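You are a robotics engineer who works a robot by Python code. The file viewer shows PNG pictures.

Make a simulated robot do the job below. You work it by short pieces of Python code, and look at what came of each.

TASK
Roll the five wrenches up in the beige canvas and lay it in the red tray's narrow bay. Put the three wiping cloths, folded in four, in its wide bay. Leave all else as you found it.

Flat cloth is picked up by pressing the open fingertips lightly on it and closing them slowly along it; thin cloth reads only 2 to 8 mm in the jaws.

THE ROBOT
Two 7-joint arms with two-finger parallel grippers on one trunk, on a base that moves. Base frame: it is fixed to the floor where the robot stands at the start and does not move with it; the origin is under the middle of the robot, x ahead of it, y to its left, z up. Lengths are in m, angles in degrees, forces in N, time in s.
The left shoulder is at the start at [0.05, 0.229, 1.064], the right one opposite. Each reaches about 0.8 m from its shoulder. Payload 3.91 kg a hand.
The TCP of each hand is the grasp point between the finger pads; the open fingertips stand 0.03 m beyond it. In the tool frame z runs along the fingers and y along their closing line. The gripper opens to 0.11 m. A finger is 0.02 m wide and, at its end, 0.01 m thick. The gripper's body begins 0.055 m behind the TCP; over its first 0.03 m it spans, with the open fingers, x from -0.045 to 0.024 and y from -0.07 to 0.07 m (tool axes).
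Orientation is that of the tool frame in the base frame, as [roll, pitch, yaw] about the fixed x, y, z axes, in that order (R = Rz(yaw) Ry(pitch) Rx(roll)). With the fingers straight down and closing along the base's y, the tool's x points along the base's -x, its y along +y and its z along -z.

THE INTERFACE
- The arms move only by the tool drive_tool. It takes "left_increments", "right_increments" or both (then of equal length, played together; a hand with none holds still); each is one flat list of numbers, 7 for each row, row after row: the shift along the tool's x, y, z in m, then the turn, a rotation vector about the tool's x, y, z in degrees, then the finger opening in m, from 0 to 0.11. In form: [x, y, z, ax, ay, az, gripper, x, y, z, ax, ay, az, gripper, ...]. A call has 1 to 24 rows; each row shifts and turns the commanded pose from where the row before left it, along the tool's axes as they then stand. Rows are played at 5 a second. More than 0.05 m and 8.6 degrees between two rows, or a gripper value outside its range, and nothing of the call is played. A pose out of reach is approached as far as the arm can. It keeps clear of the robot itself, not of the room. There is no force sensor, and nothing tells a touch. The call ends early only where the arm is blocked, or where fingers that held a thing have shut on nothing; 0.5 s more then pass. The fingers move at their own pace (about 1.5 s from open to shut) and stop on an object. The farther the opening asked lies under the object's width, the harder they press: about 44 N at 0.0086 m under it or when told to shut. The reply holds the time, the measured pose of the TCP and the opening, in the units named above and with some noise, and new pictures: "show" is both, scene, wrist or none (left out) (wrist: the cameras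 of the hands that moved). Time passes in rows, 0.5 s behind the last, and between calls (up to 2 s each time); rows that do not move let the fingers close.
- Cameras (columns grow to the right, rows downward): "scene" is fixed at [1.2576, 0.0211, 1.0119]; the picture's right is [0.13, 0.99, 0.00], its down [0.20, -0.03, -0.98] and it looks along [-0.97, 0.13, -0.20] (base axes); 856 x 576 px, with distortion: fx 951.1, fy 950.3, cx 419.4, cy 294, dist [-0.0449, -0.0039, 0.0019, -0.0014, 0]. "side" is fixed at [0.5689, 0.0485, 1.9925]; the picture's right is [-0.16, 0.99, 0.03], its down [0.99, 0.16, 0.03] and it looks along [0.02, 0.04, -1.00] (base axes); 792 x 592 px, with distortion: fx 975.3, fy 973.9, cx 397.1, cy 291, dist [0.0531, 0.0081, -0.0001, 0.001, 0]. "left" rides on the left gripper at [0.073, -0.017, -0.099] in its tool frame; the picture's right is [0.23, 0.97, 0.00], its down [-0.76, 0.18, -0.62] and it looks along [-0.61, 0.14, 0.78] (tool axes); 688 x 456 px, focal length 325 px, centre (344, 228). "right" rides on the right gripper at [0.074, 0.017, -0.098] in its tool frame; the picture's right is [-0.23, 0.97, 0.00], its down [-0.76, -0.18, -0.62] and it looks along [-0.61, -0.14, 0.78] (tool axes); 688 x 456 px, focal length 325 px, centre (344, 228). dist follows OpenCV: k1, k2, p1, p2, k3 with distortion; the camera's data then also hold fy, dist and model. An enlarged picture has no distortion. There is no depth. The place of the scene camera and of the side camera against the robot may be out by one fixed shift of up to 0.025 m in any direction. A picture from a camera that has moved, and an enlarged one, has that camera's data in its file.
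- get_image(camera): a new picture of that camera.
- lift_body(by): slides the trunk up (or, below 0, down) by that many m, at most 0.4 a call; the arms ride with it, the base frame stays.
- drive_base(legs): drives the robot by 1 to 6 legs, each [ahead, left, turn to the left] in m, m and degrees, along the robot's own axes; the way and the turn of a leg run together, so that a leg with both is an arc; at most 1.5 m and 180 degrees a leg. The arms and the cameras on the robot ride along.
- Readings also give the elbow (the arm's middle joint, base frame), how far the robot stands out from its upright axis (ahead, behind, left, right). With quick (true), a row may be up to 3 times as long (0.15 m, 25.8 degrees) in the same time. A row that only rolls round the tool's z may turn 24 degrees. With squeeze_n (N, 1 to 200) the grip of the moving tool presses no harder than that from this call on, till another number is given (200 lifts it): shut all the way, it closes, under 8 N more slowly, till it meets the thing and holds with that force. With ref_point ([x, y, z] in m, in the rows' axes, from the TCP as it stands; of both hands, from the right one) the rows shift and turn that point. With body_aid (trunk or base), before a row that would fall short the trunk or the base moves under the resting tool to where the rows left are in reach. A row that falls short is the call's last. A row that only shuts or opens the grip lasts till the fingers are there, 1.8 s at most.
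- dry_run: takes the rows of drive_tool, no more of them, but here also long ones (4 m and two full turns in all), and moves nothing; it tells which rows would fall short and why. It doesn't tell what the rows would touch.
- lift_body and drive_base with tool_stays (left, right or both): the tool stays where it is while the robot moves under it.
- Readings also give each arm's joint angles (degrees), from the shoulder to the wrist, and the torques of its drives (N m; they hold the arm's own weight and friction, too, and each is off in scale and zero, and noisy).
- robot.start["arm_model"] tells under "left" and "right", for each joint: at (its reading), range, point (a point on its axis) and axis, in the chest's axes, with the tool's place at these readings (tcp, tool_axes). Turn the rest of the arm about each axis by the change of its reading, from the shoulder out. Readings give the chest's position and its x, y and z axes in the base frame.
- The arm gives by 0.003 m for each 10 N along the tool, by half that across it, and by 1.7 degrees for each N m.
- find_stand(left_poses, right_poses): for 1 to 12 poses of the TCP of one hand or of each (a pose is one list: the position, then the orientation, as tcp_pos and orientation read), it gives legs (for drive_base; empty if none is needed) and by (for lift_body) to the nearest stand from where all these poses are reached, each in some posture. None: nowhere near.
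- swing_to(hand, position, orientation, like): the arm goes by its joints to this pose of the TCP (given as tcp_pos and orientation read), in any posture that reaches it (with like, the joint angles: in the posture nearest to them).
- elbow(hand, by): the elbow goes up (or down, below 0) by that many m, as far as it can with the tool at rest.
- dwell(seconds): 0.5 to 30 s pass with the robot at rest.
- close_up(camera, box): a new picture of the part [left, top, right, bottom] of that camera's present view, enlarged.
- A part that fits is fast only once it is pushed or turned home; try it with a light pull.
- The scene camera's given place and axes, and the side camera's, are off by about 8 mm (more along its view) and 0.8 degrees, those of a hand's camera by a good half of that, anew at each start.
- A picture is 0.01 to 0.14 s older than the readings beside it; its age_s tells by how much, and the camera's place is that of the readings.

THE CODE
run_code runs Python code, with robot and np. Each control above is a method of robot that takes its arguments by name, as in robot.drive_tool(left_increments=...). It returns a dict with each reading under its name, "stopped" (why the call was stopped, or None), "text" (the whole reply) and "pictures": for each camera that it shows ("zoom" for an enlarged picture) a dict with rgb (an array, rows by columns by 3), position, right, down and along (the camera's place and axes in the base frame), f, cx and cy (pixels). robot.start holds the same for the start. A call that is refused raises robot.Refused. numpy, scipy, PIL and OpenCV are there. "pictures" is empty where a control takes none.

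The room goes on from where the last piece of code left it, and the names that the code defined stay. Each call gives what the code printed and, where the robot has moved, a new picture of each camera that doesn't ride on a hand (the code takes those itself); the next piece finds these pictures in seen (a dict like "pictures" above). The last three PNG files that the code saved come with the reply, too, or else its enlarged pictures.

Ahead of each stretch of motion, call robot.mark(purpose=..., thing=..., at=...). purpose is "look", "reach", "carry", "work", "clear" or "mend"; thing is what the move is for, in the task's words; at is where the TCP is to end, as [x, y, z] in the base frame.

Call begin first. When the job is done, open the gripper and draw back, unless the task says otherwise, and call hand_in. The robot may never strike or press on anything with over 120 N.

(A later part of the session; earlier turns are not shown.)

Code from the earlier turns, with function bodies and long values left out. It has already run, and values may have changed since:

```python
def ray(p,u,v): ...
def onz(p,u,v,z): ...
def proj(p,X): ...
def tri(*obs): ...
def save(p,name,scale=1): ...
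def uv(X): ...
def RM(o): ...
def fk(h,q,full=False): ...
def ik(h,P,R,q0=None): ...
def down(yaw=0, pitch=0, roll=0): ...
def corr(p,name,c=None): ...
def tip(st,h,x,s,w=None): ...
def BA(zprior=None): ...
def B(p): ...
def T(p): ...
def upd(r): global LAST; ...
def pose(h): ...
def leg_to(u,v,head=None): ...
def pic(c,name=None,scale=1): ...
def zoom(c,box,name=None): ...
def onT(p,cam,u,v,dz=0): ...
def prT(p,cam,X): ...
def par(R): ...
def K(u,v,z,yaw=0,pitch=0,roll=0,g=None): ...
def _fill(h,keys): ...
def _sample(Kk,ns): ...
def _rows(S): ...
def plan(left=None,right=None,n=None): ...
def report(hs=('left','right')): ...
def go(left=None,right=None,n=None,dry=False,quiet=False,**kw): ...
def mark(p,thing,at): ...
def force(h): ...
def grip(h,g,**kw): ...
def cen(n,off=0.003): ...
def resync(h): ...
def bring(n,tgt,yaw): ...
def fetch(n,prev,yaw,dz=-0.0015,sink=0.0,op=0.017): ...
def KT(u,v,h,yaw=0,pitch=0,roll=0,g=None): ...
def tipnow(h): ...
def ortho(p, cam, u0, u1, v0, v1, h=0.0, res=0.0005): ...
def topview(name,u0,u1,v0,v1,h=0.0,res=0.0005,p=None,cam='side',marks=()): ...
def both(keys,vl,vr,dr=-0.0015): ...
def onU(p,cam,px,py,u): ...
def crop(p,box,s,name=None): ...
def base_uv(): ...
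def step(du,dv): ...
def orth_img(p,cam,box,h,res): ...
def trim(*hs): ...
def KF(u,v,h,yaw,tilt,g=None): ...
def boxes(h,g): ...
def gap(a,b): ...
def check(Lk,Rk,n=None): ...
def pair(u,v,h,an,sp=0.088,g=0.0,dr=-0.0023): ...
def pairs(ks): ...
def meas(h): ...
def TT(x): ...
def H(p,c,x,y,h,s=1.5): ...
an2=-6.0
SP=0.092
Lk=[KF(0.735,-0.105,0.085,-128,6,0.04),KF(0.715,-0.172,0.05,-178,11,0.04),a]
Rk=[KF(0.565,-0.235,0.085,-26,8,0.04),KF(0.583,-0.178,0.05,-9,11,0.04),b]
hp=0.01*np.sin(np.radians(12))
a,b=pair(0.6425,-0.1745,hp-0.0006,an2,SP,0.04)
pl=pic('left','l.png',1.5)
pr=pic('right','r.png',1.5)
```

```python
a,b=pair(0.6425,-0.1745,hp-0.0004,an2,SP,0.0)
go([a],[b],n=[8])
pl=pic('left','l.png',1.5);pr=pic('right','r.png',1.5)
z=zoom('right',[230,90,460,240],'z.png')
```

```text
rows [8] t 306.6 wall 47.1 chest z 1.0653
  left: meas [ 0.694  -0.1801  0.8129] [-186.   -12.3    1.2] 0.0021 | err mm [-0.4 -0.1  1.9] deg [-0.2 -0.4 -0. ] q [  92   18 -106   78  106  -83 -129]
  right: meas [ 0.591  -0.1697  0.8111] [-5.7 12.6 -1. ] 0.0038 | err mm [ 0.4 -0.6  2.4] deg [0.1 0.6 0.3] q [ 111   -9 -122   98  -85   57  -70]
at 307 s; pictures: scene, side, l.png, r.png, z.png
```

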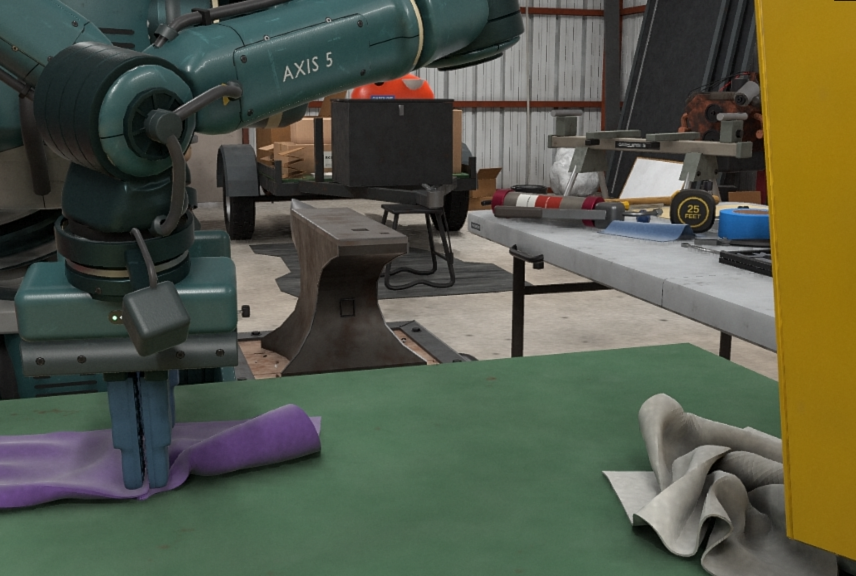

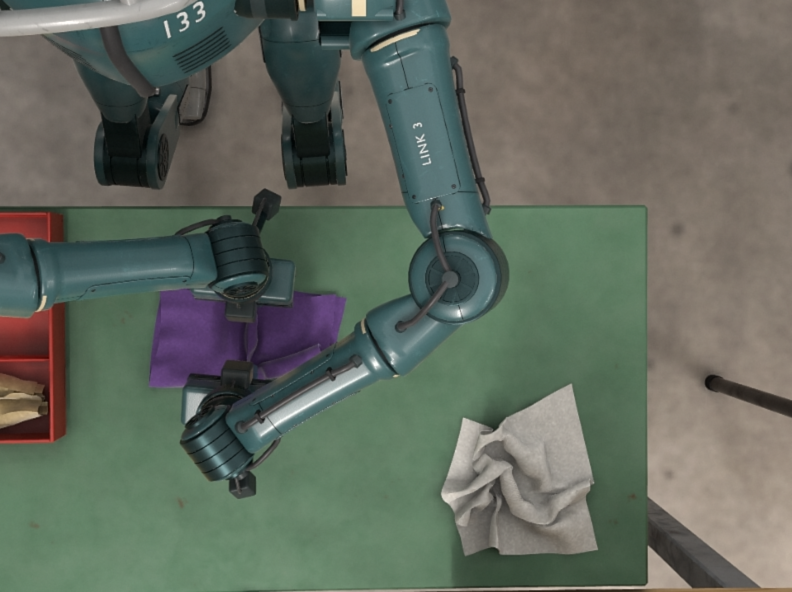

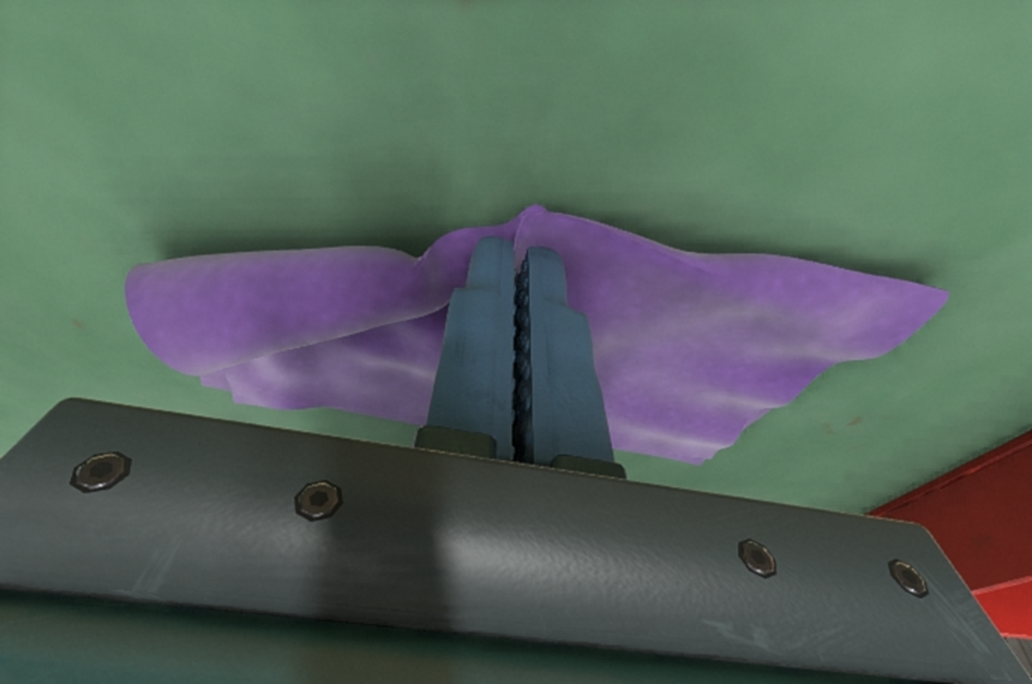

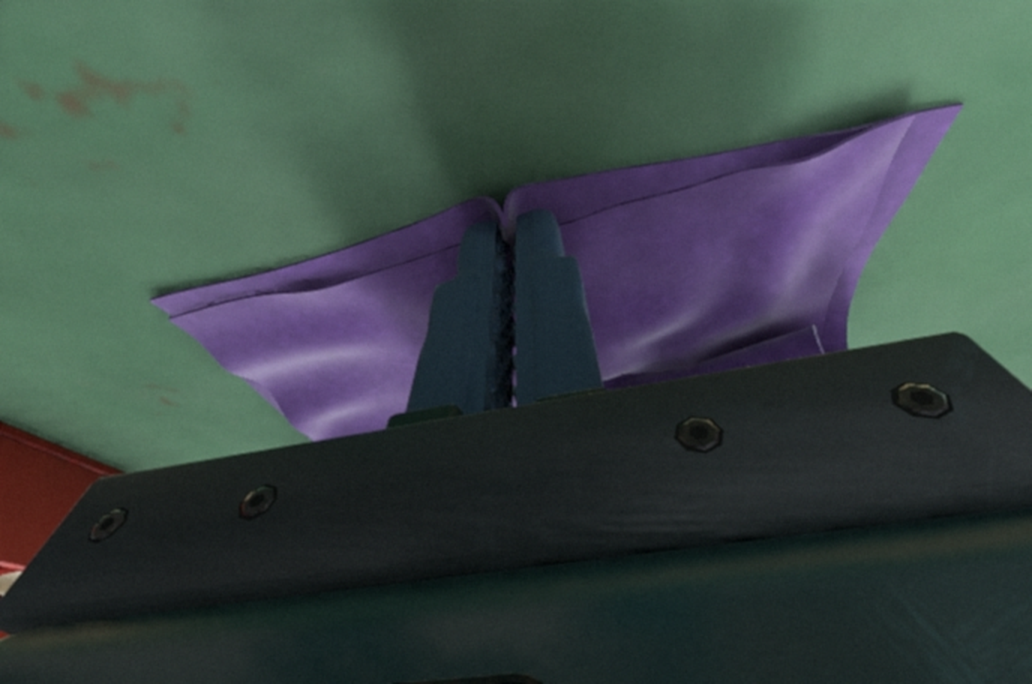

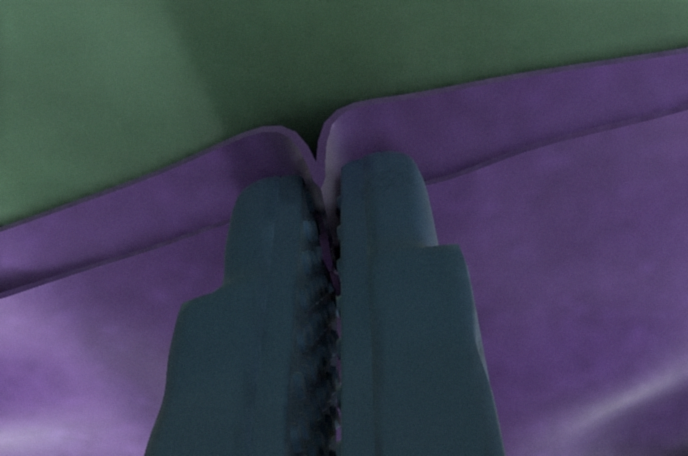

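```python
p=topview('t.png',0.55,0.76,-0.33,-0.02,0.004,0.0003)
z=zoom('scene',[40,360,360,540],'z.png')
z=zoom('left',[60,110,400,300],'z2.png')
```

```text
at 307 s; pictures: t.png, z.png, z2.png
```

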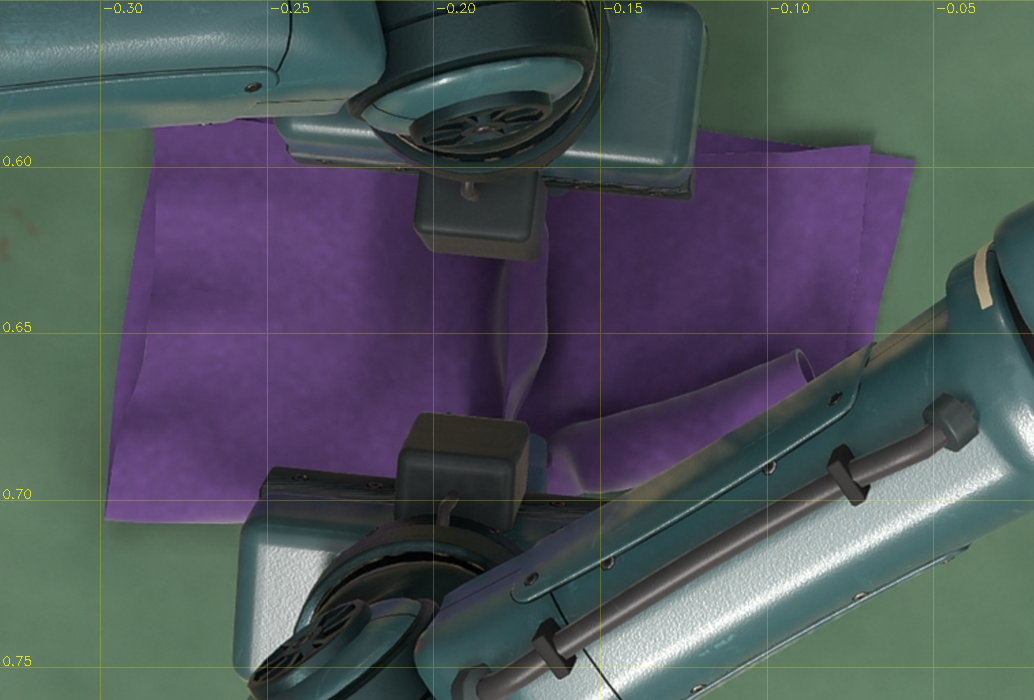

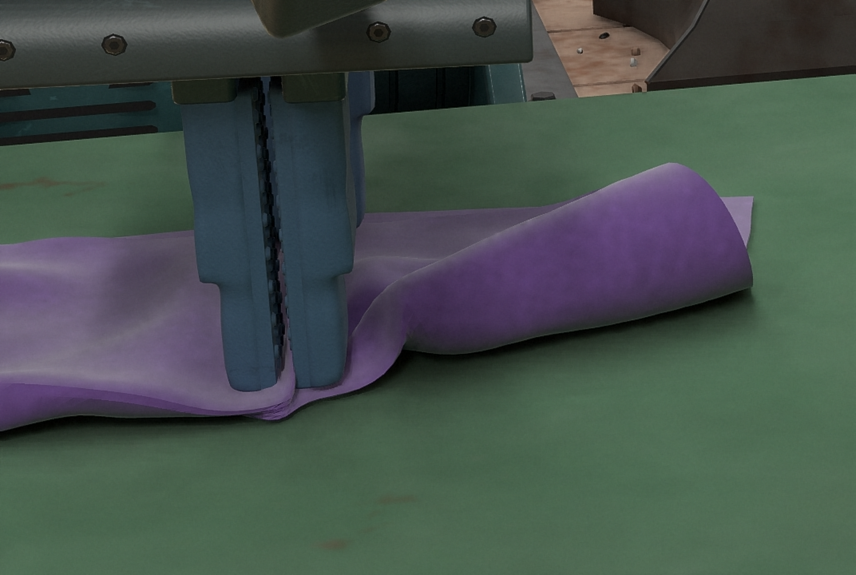

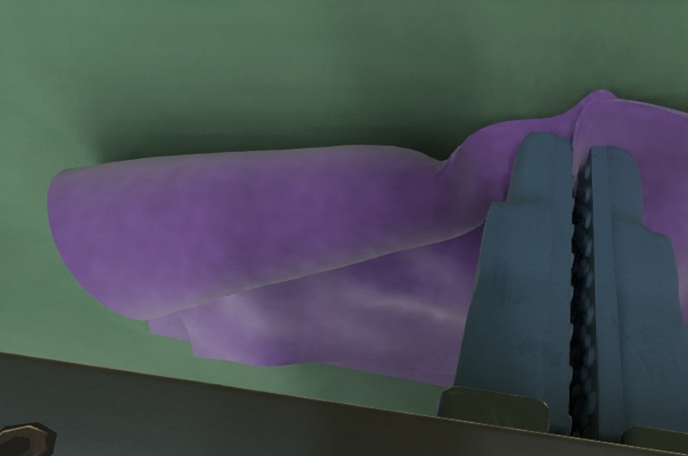

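```python
Lk,Rk=pairs([(0.6425,-0.176,0.05,an2,SP),(0.632,-0.185,0.125,-4,SP),(0.60,-0.215,0.19,0,SP)])
check(Lk,Rk,[4,3,4])
mark('carry','purple wiping cloth',Lk[-1])
go(Lk,Rk,n=[4,3,4])
z=zoom('scene',[0,130,360,420],'z.png')
pl=pic('left','l.png',1.5);pr=pic('right','r.png',1.5)
```

```text
hand gap mm [40, 40, 40, 40, 40, 40, 40, 40, 40, 40, 40, 40]
[4, 3, 4] every row is in reach
rows [4, 3, 4] t 309.9 wall 16.3 chest z 1.0648
  left: meas [ 0.6532 -0.2141  0.9995] [-180.   -12.3   -0.1] 0.0021 | err mm [0.9 0.9 0.2] deg [ 0.  -0.3 -0.1] q [ 111   17  -97   83  121  -97 -114]
  right: meas [ 0.548  -0.2164  0.9971] [ 0.  12.   0.1] 0.0038 | err mm [ 0.2 -1.4  0.1] deg [ 0.  -0.   0.1] q [ 130    8 -102  111  -66   74  -83]
at 311 s; pictures: scene, side, z.png, l.png, r.png
```

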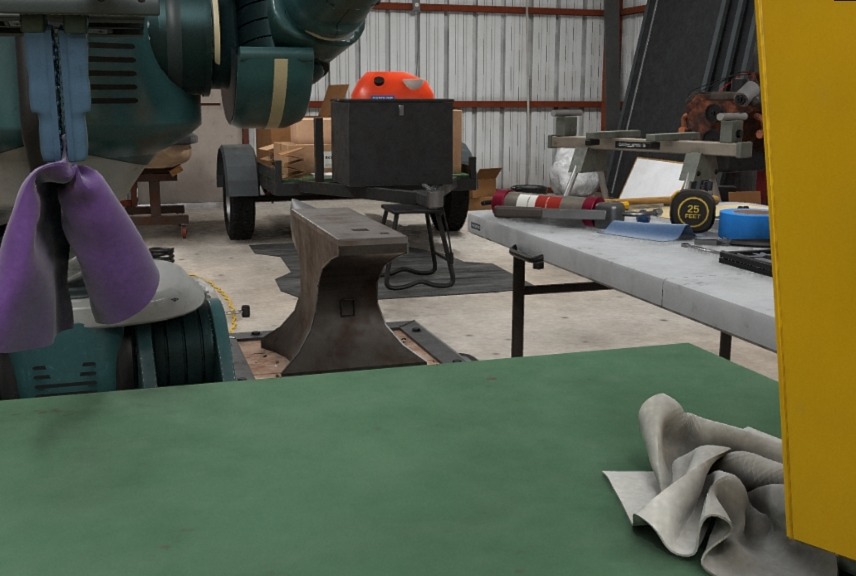

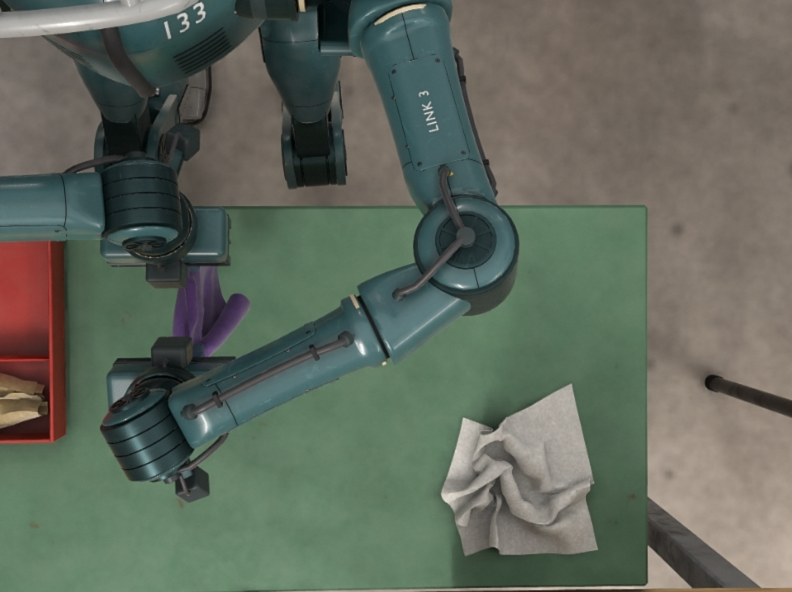

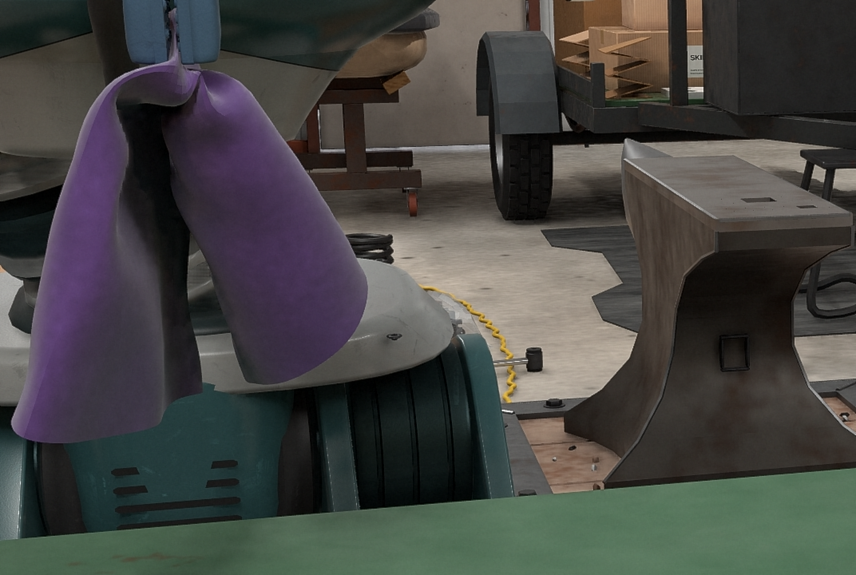

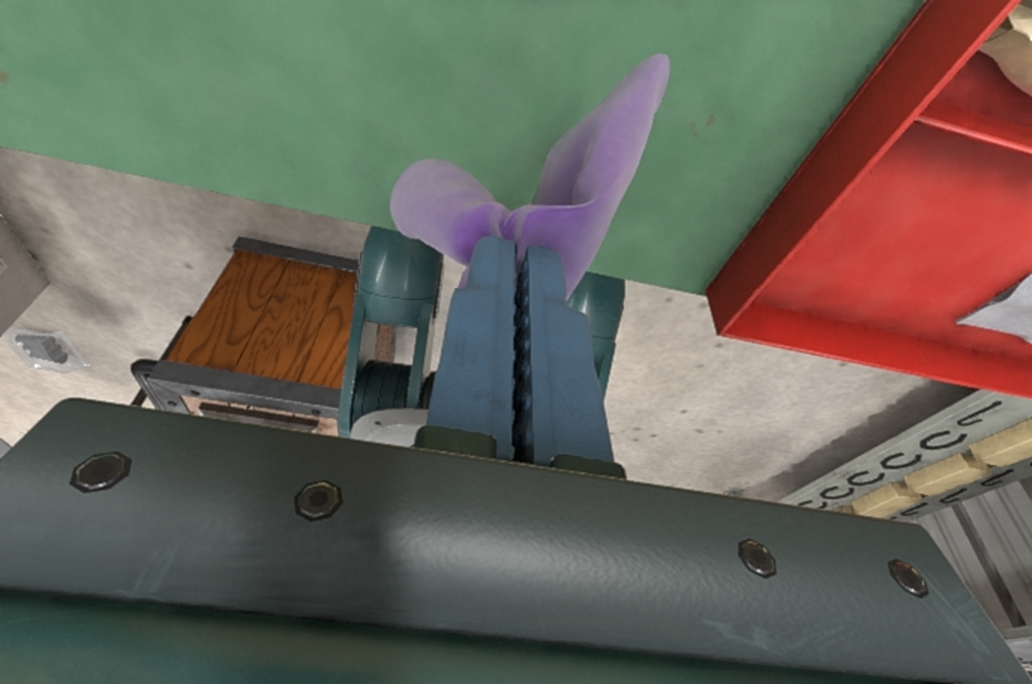

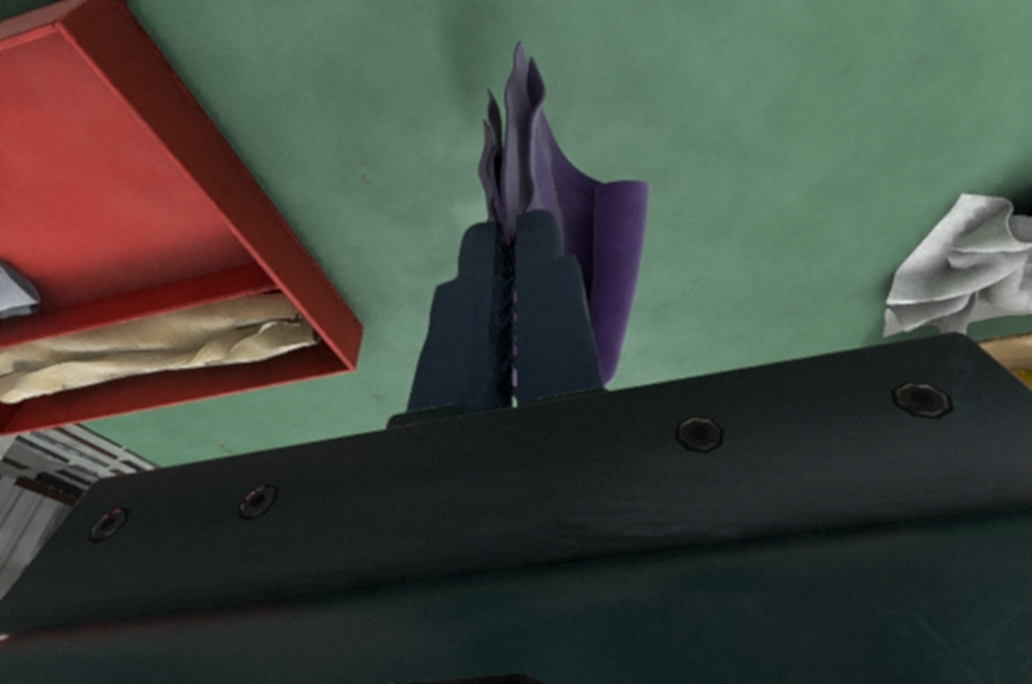

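```python
print(onU(z,'scene',20,440,0.67),onU(z,'scene',200,395,0.55),onU(z,'scene',270,384,0.62))
mark('carry','purple wiping cloth',pair(0.60,-0.479,0.19,0,SP)[0])
step(0.0,-0.264)
pl=pic('left','l.png',1.5);pr=pic('right','r.png',1.5)
print(tipnow('left'),tipnow('right'))
```

```text
[ 0.67   -0.2616  0.0838] [ 0.55   -0.2189  0.066 ] [ 0.62   -0.1934  0.0843]
base (array([ 0.2181, -0.514 ]), np.float64(9.561226491869201)) None [0.56, 0.3, 0.37, 0.31]
  left: meas [ 0.6533 -0.4749  0.9995] [-179.9  -12.3   -0.1] 0.0021 | err mm [0.9 0.9 0.2] deg [ 0.  -0.3 -0.1] q [ 111   17  -97   84  121  -97 -114]
  right: meas [ 0.5486 -0.4771  0.997 ] [ 0.1 12.   0. ] 0.0038 | err mm [ 0.2 -1.4  0.1] deg [ 0.  -0.   0.1] q [ 130    8 -102  111  -66   74  -83]
[ 0.6469 -0.475   0.1902] [ 0.5549 -0.4771  0.1877]
at 315 s; pictures: scene, side, l.png, r.png
```

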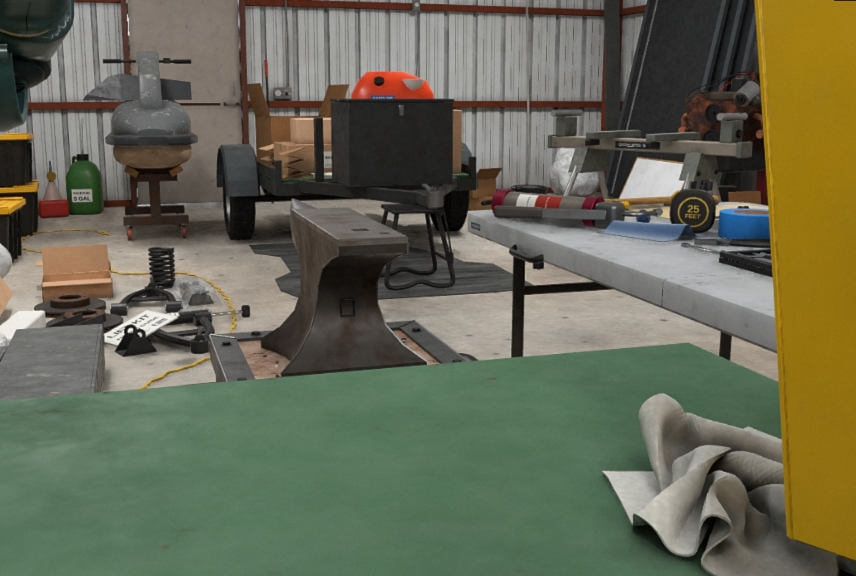

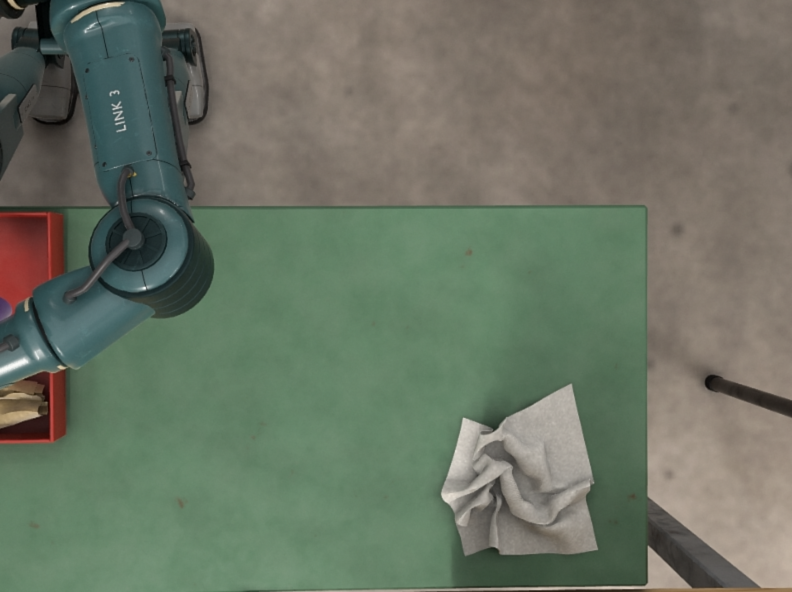

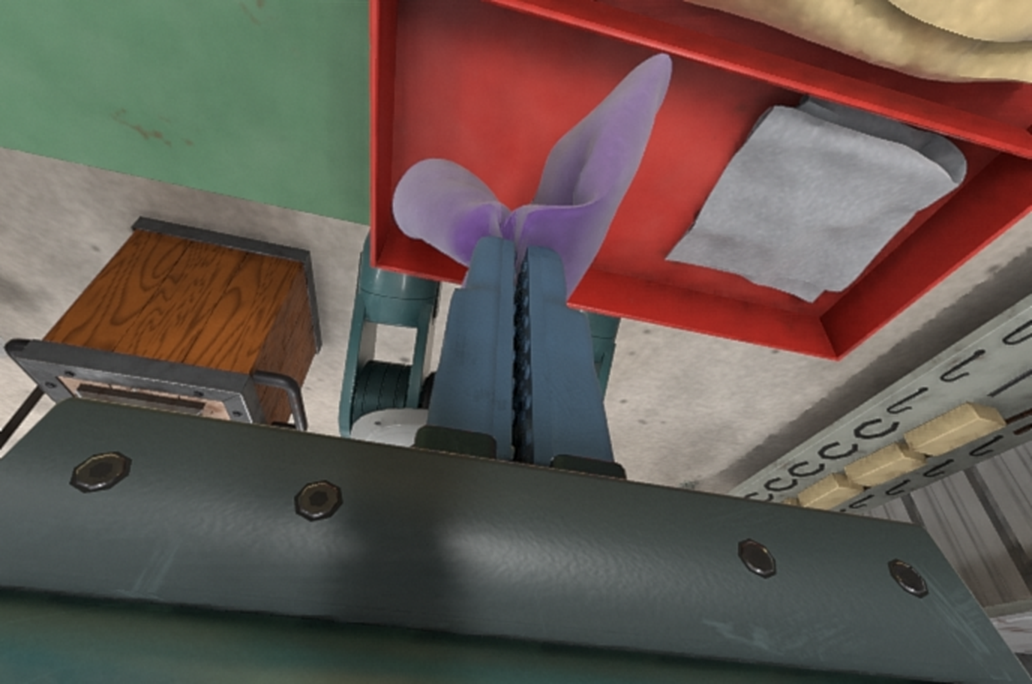

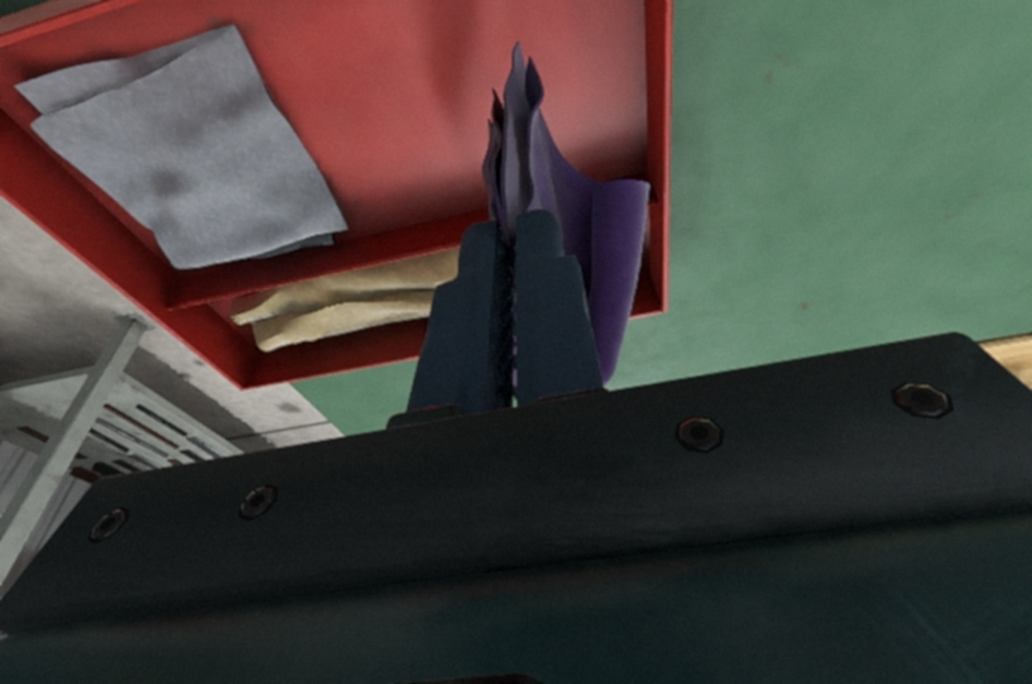

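```python
print('grey R',[H(pr,'right',x,y,0.008)[:2] for x,y in [(235,25),(346,230),(175,268),(15,87)]])
print('grey L',[H(pl,'left',x,y,0.008)[:2] for x,y in [(667,259),(772,106),(965,170),(812,302)]])
print('rim',H(pl,'left',372,266,0.051),H(pl,'left',838,358,0.051),'div',H(pl,'left',700,60,0.043),H(pr,'right',170,306,0.043))
print('tri far corner',[TT(tri((corr(pl,'left'),400/1.5,225/1.5),(corr(pr,'right'),645/1.5,182/1.5))[0])])
print('near corner', onT(pr,'right',518/1.5,42/1.5,0.066))
UB=0.582; sv=-0.636
Lk,Rk=pairs([(UB,sv+0.172,0.132,0,SP),(UB,sv+0.132,0.102,0,SP),(UB,sv+0.062,0.048,0,SP),(UB,sv,0.02,0,SP)])
check(Lk,Rk,[4,3,4,5])
```

```text
grey R [array([ 0.5236, -0.6102]), array([ 0.6572, -0.6193]), array([ 0.6555, -0.7611]), array([ 0.5209, -0.7452])]
grey L [array([ 0.5266, -0.6117]), array([ 0.6471, -0.6168]), array([ 0.6419, -0.7556]), array([ 0.5162, -0.7449])]
rim [ 0.4997 -0.4005  0.8285] [ 0.5015 -0.7631  0.8285] div [ 0.6692 -0.5518  0.8205] [ 0.6627 -0.7559  0.8205]
tri far corner [array([ 0.5947, -0.4269,  0.1183])]
near corner [ 0.5467 -0.4681  0.8435]
hand gap mm [40, 40, 40, 40, 40, 40, 40, 40, 40, 40, 40, 40, 40, 40, 40, 40, 40]
[4, 3, 4, 5] every row is in reach
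at 315 s; pictures: scene, side
```

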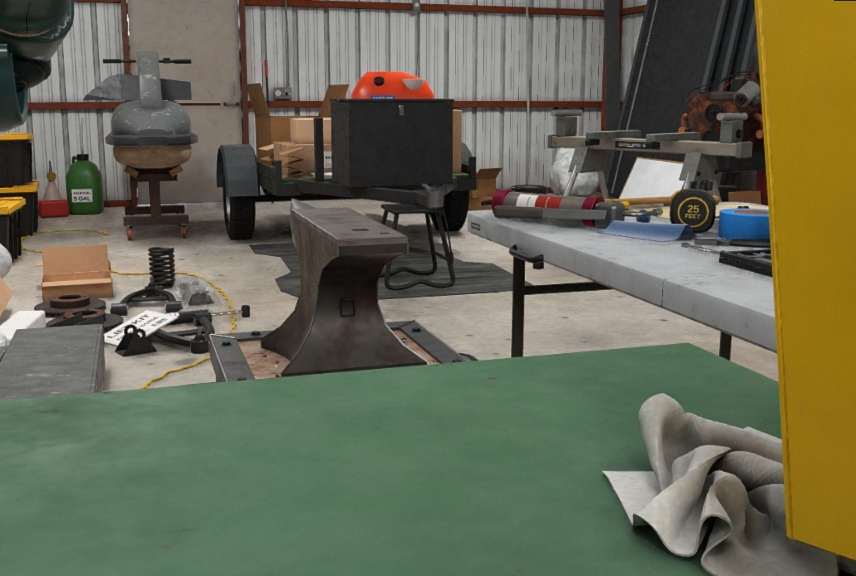

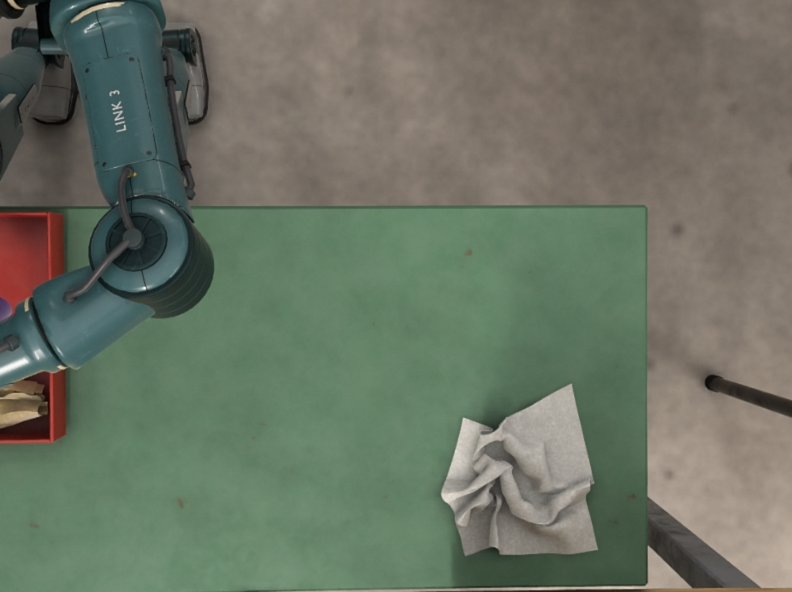

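```python
UB=0.581
Lk,Rk=pairs([(UB,sv+0.168,0.132,0,SP),(UB,sv+0.128,0.102,0,SP),(UB,sv+0.060,0.048,0,SP),(UB,sv,0.02,0,SP)])
mark('carry','purple wiping cloth',Lk[-1])
go(Lk,Rk,n=[4,3,4,5])
pl=pic('left','l.png',1.5);pr=pic('right','r.png',1.5)
print(tipnow('left'),tipnow('right'))
```

```text
rows [4, 3, 4, 5] t 318.3 wall 25.9 chest z 1.0645
  left: meas [ 0.6327 -0.6355  0.83  ] [-180.1  -12.2   -0.2] 0.0021 | err mm [-0.6  0.5  0.7] deg [-0.1 -0.2 -0.2] q [  92  -10 -104   64  110  -82 -109]
  right: meas [ 0.5287 -0.6371  0.8271] [ 0.  11.9  0.1] 0.0038 | err mm [-0.  -1.1  0.1] deg [ 0.  -0.1  0.1] q [ 119   29 -131  139 -106   58  -71]
[ 0.6263 -0.6356  0.0207] [ 0.5349 -0.637   0.0177]
at 319 s; pictures: scene, side, l.png, r.png
```

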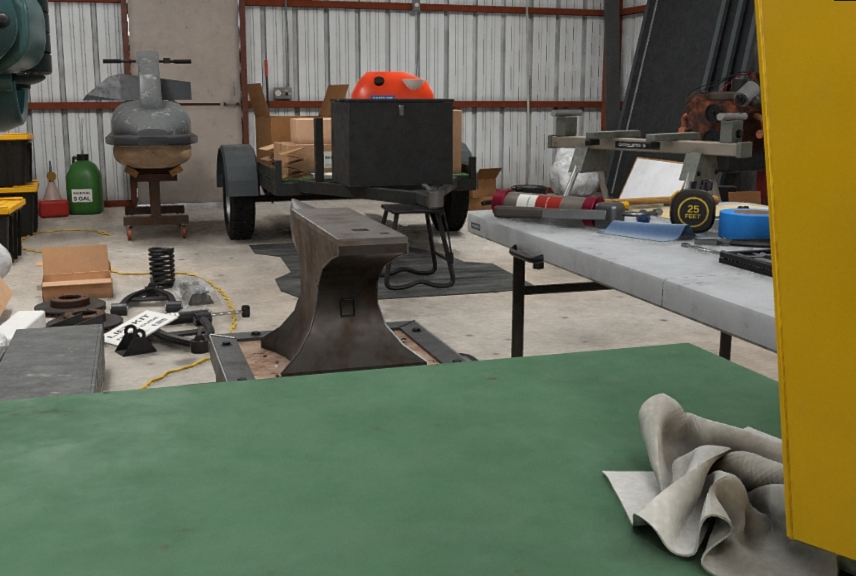

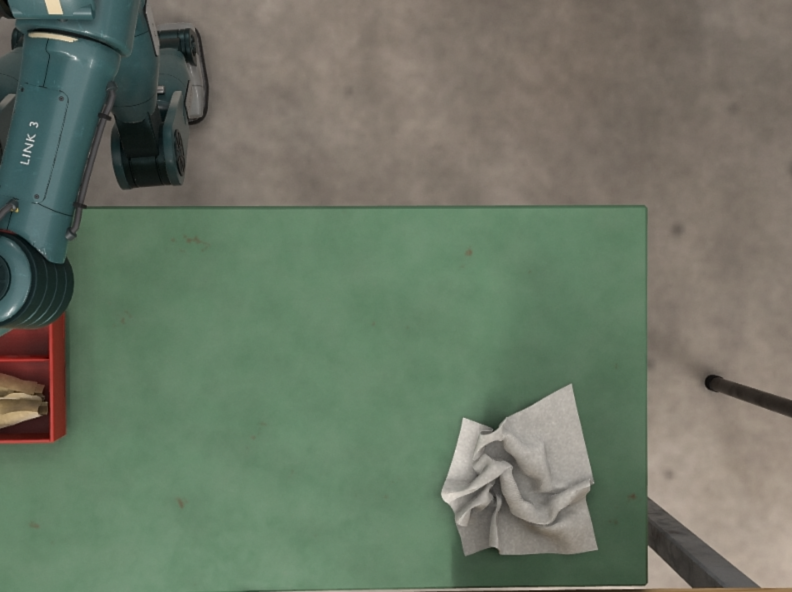

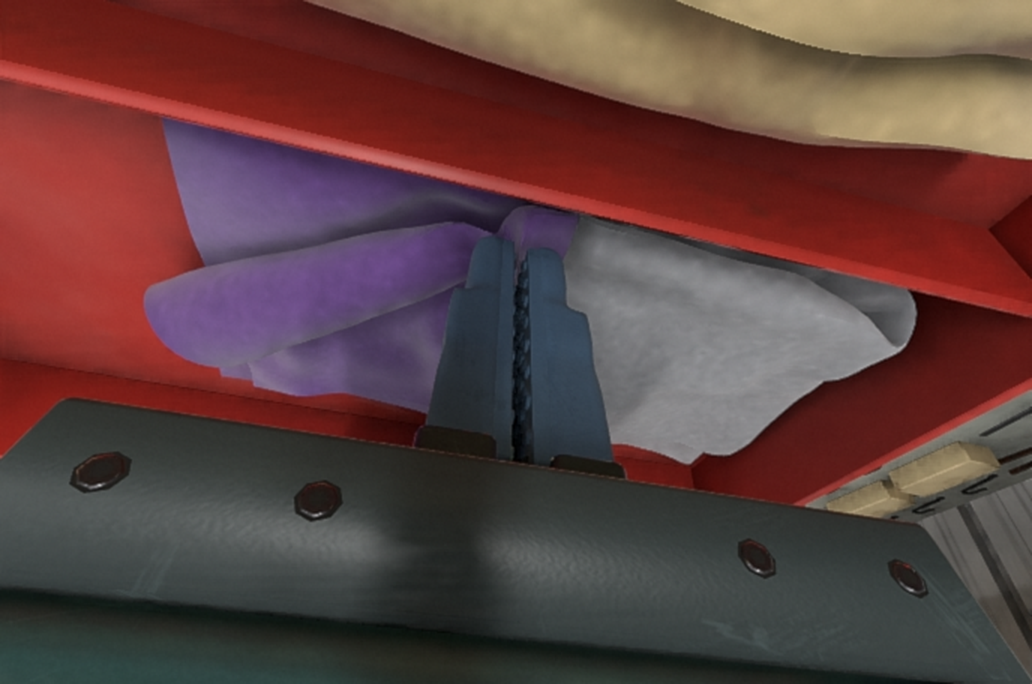

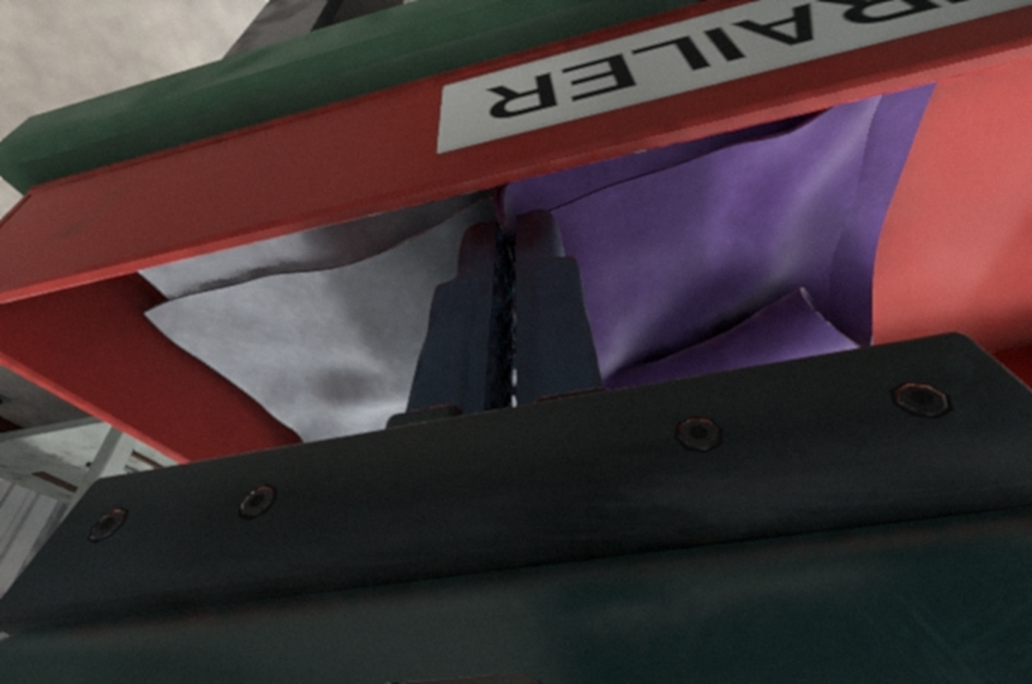

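```python
Lk,Rk=pairs([(UB,sv,0.019,0,SP,0.016),(UB,sv,0.045,0,SP,0.018),(UB+0.002,sv+0.03,0.10,0,SP+0.03,0.018)])
mark('clear','purple wiping cloth',Lk[-1])
go(Lk,Rk,n=[3,2,3])
pl=pic('left','l.png',1.5);pr=pic('right','r.png',1.5)
```

```text
rows [3, 2, 3] t 326.0 wall 36.7 chest z 1.0649
  left: meas [ 0.6508 -0.605   0.9099] [-180.   -12.2   -0.2] 0.0185 | err mm [0.5 1.  0.6] deg [ 0.  -0.2 -0.2] q [ 100   -5  -98   67  114  -90 -110]
  right: meas [ 0.5152 -0.6077  0.9066] [ 0.  11.9  0.2] 0.0189 | err mm [-0.5 -1.7 -0.4] deg [ 0.  -0.1  0.2] q [ 128   29 -117  140  -85   64  -76]
at 326 s; pictures: scene, side, l.png, r.png
```

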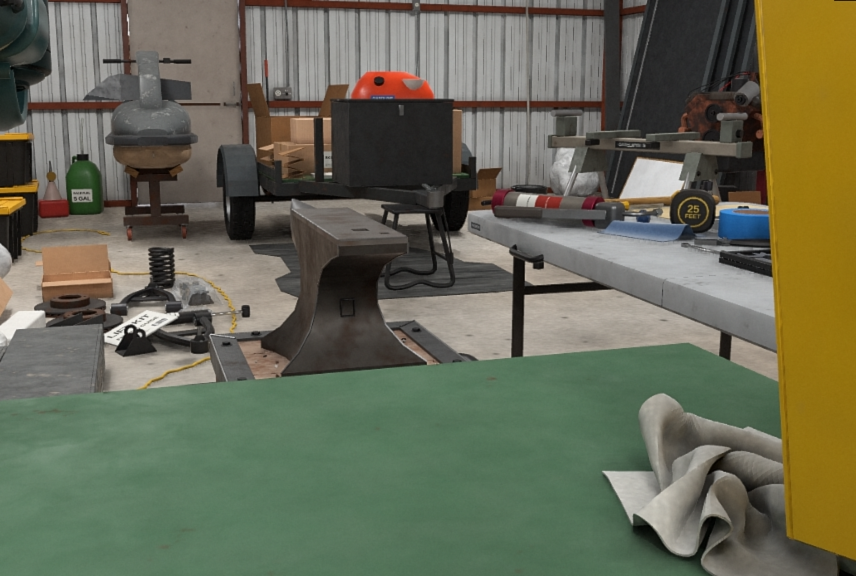

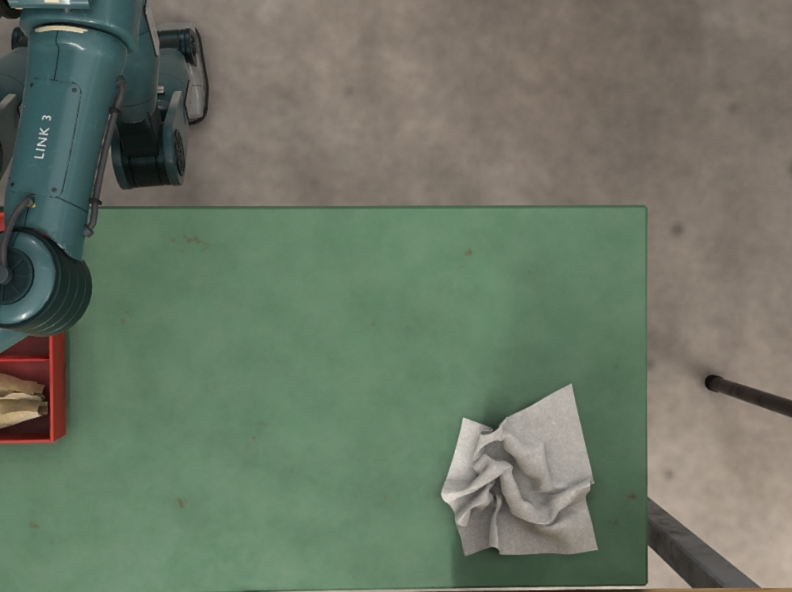

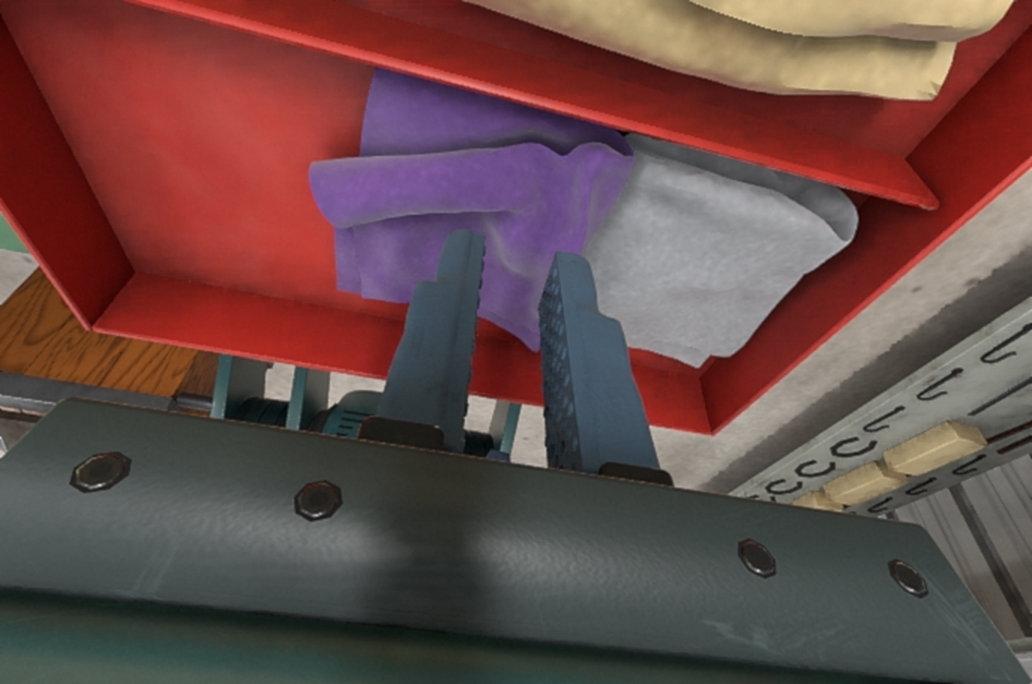

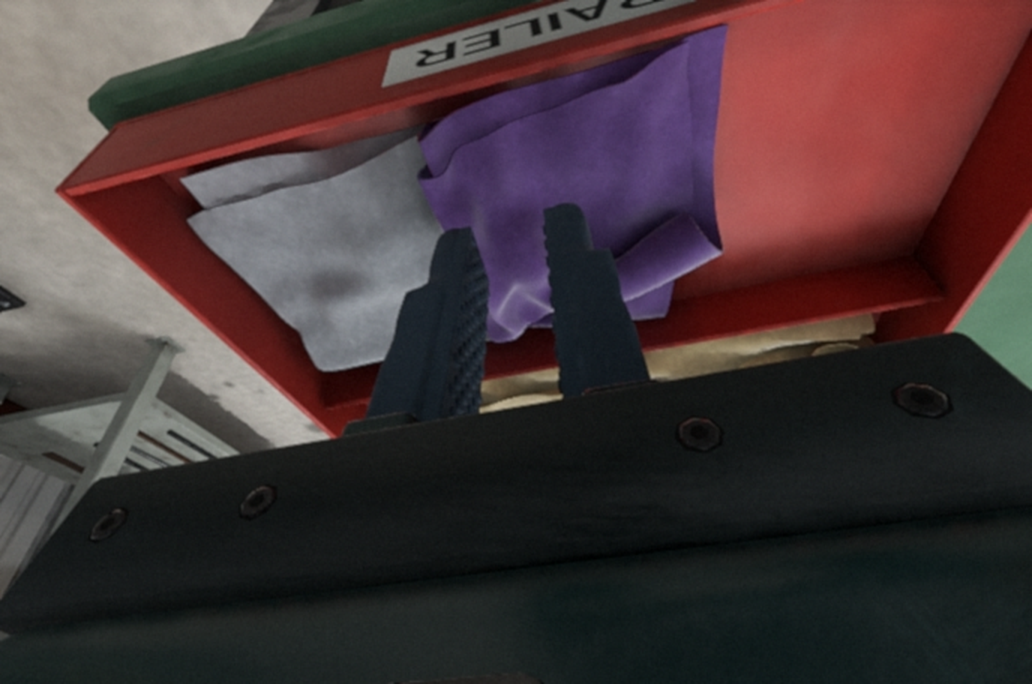

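```python
def T2(a,b): 
    X,e=tri((corr(pl,'left'),a[0]/1.5,a[1]/1.5),(corr(pr,'right'),b[0]/1.5,b[1]/1.5)); return np.round(TT(X),4),e
print('flap corner',T2((335,226),(686,213)))
print('bend',T2((312,168),(722,252)))
print('near left',T2((337,290),(727,25)))
for h in (0.015,0.025): print('flap edge',h,[H(pl,'left',x,y,h)[:2] for x,y in [(335,226),(420,213),(515,212)]])
print('low far',H(pr,'right',668,318,0.005),H(pl,'left',374,70,0.005))
zl=zoom('left',[180,20,460,250],'zl.png'); zr=zoom('right',[260,0,520,250],'zr.png')
```

```text
flap corner (array([ 0.5841, -0.5329,  0.0276]), [0.0042, 0.0042])
bend (array([ 0.6115, -0.5198,  0.0281]), [0.001, 0.001])
near left (array([ 0.5159, -0.5195,  0.006 ]), [0.0007, 0.0007])
flap edge 0.015 [array([ 0.5722, -0.5245]), array([ 0.5909, -0.5651]), array([ 0.6033, -0.6089])]
flap edge 0.025 [array([ 0.5808, -0.5277]), array([ 0.5986, -0.5662]), array([ 0.6103, -0.6078])]
low far [ 0.684  -0.5388  0.7825] [ 0.6469 -0.5407  0.7825]
at 326 s; pictures: zl.png, zr.png
```

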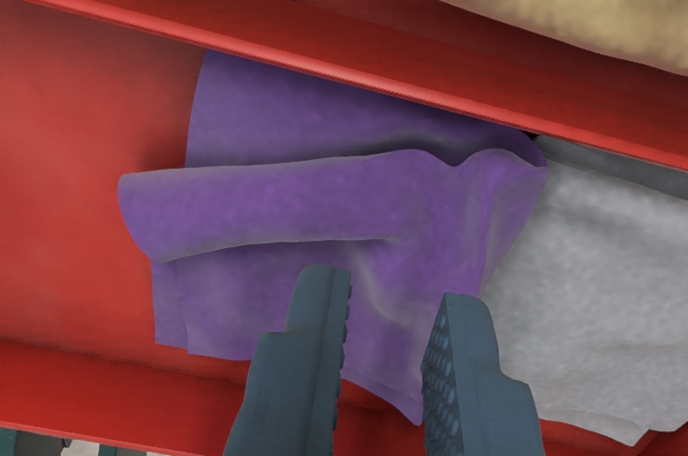

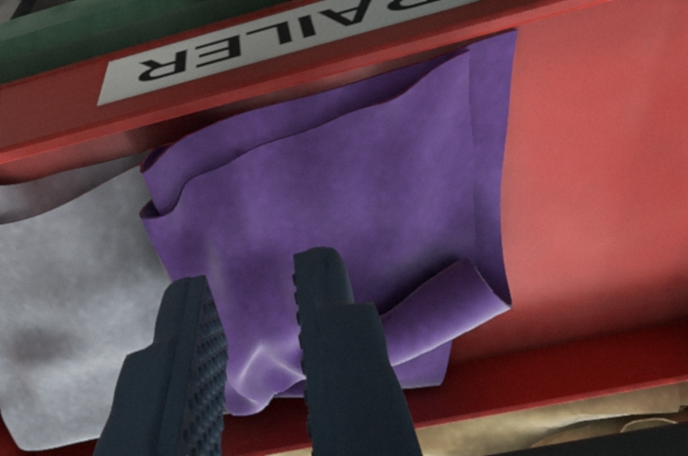

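```python
pw=topview('t.png',0.67,0.97,0.02,0.32,0.002,0.0003)
zs=zoom('scene',[580,370,856,576],'z.png')
```

```text
at 326 s; pictures: t.png, z.png
```

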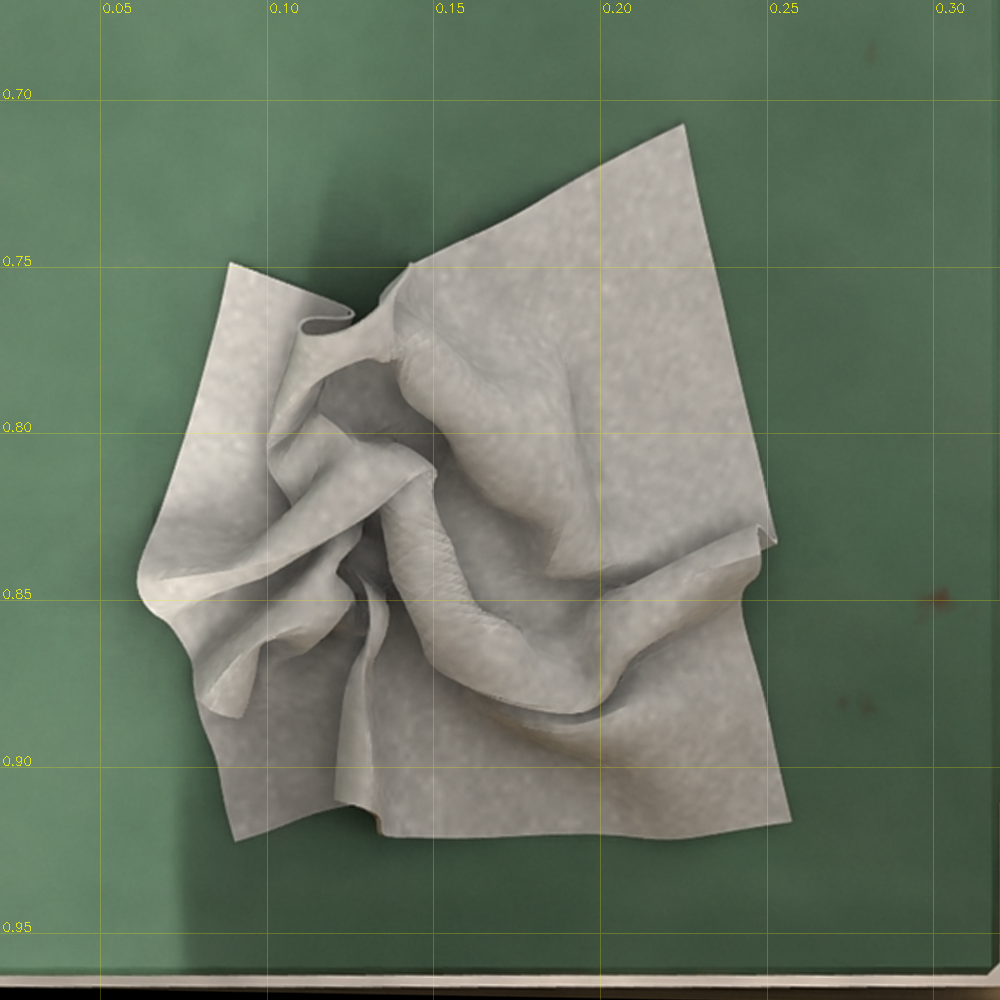

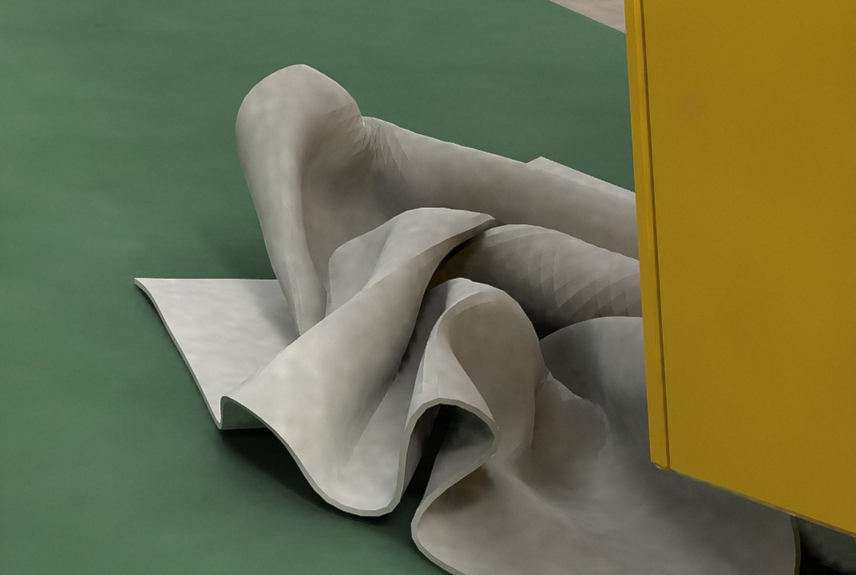

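```python
Lk=[KT(0.685,-0.46,0.115,-135,-6,-6,0.036),KT(0.70,-0.345,0.11,-78,0,-12,0.036)]
Rk=[KT(0.535,-0.575,0.075,0,16,0,0.03),KT(0.558,-0.553,0.013,-8,20,0,0.03)]
check(Lk,Rk,[7,8])
mark('mend','purple wiping cloth',Rk[-1])
go(Lk,Rk,n=[7,8])
pl=pic('left','l.png',1.5);pr=pic('right','r.png',1.5)
```

```text
hand gap mm [70, 72, 76, 83, 94, 107, 119, 128, 133, 137, 140, 143, 147, 151, 156, 161, 164]
[7, 9] every row is in reach
rows [7, 9] t 330.4 wall 11.0 chest z 1.0636
  left: meas [ 0.7    -0.3388  0.919 ] [-78.1  -0.4 -12.1] 0.0367 | err mm [-0.  -0.  -0.3] deg [-0.1 -0.4 -0.1] q [ 112   43 -113   96  114  -72  -31]
  right: meas [ 0.5485 -0.5538  0.8212] [-8.2 19.9 -0. ] 0.0301 | err mm [ 0.7 -0.8  0. ] deg [-0.2 -0.1 -0. ] q [ 115   10 -125  130 -109   61  -48]
at 330 s; pictures: scene, side, l.png, r.png
```

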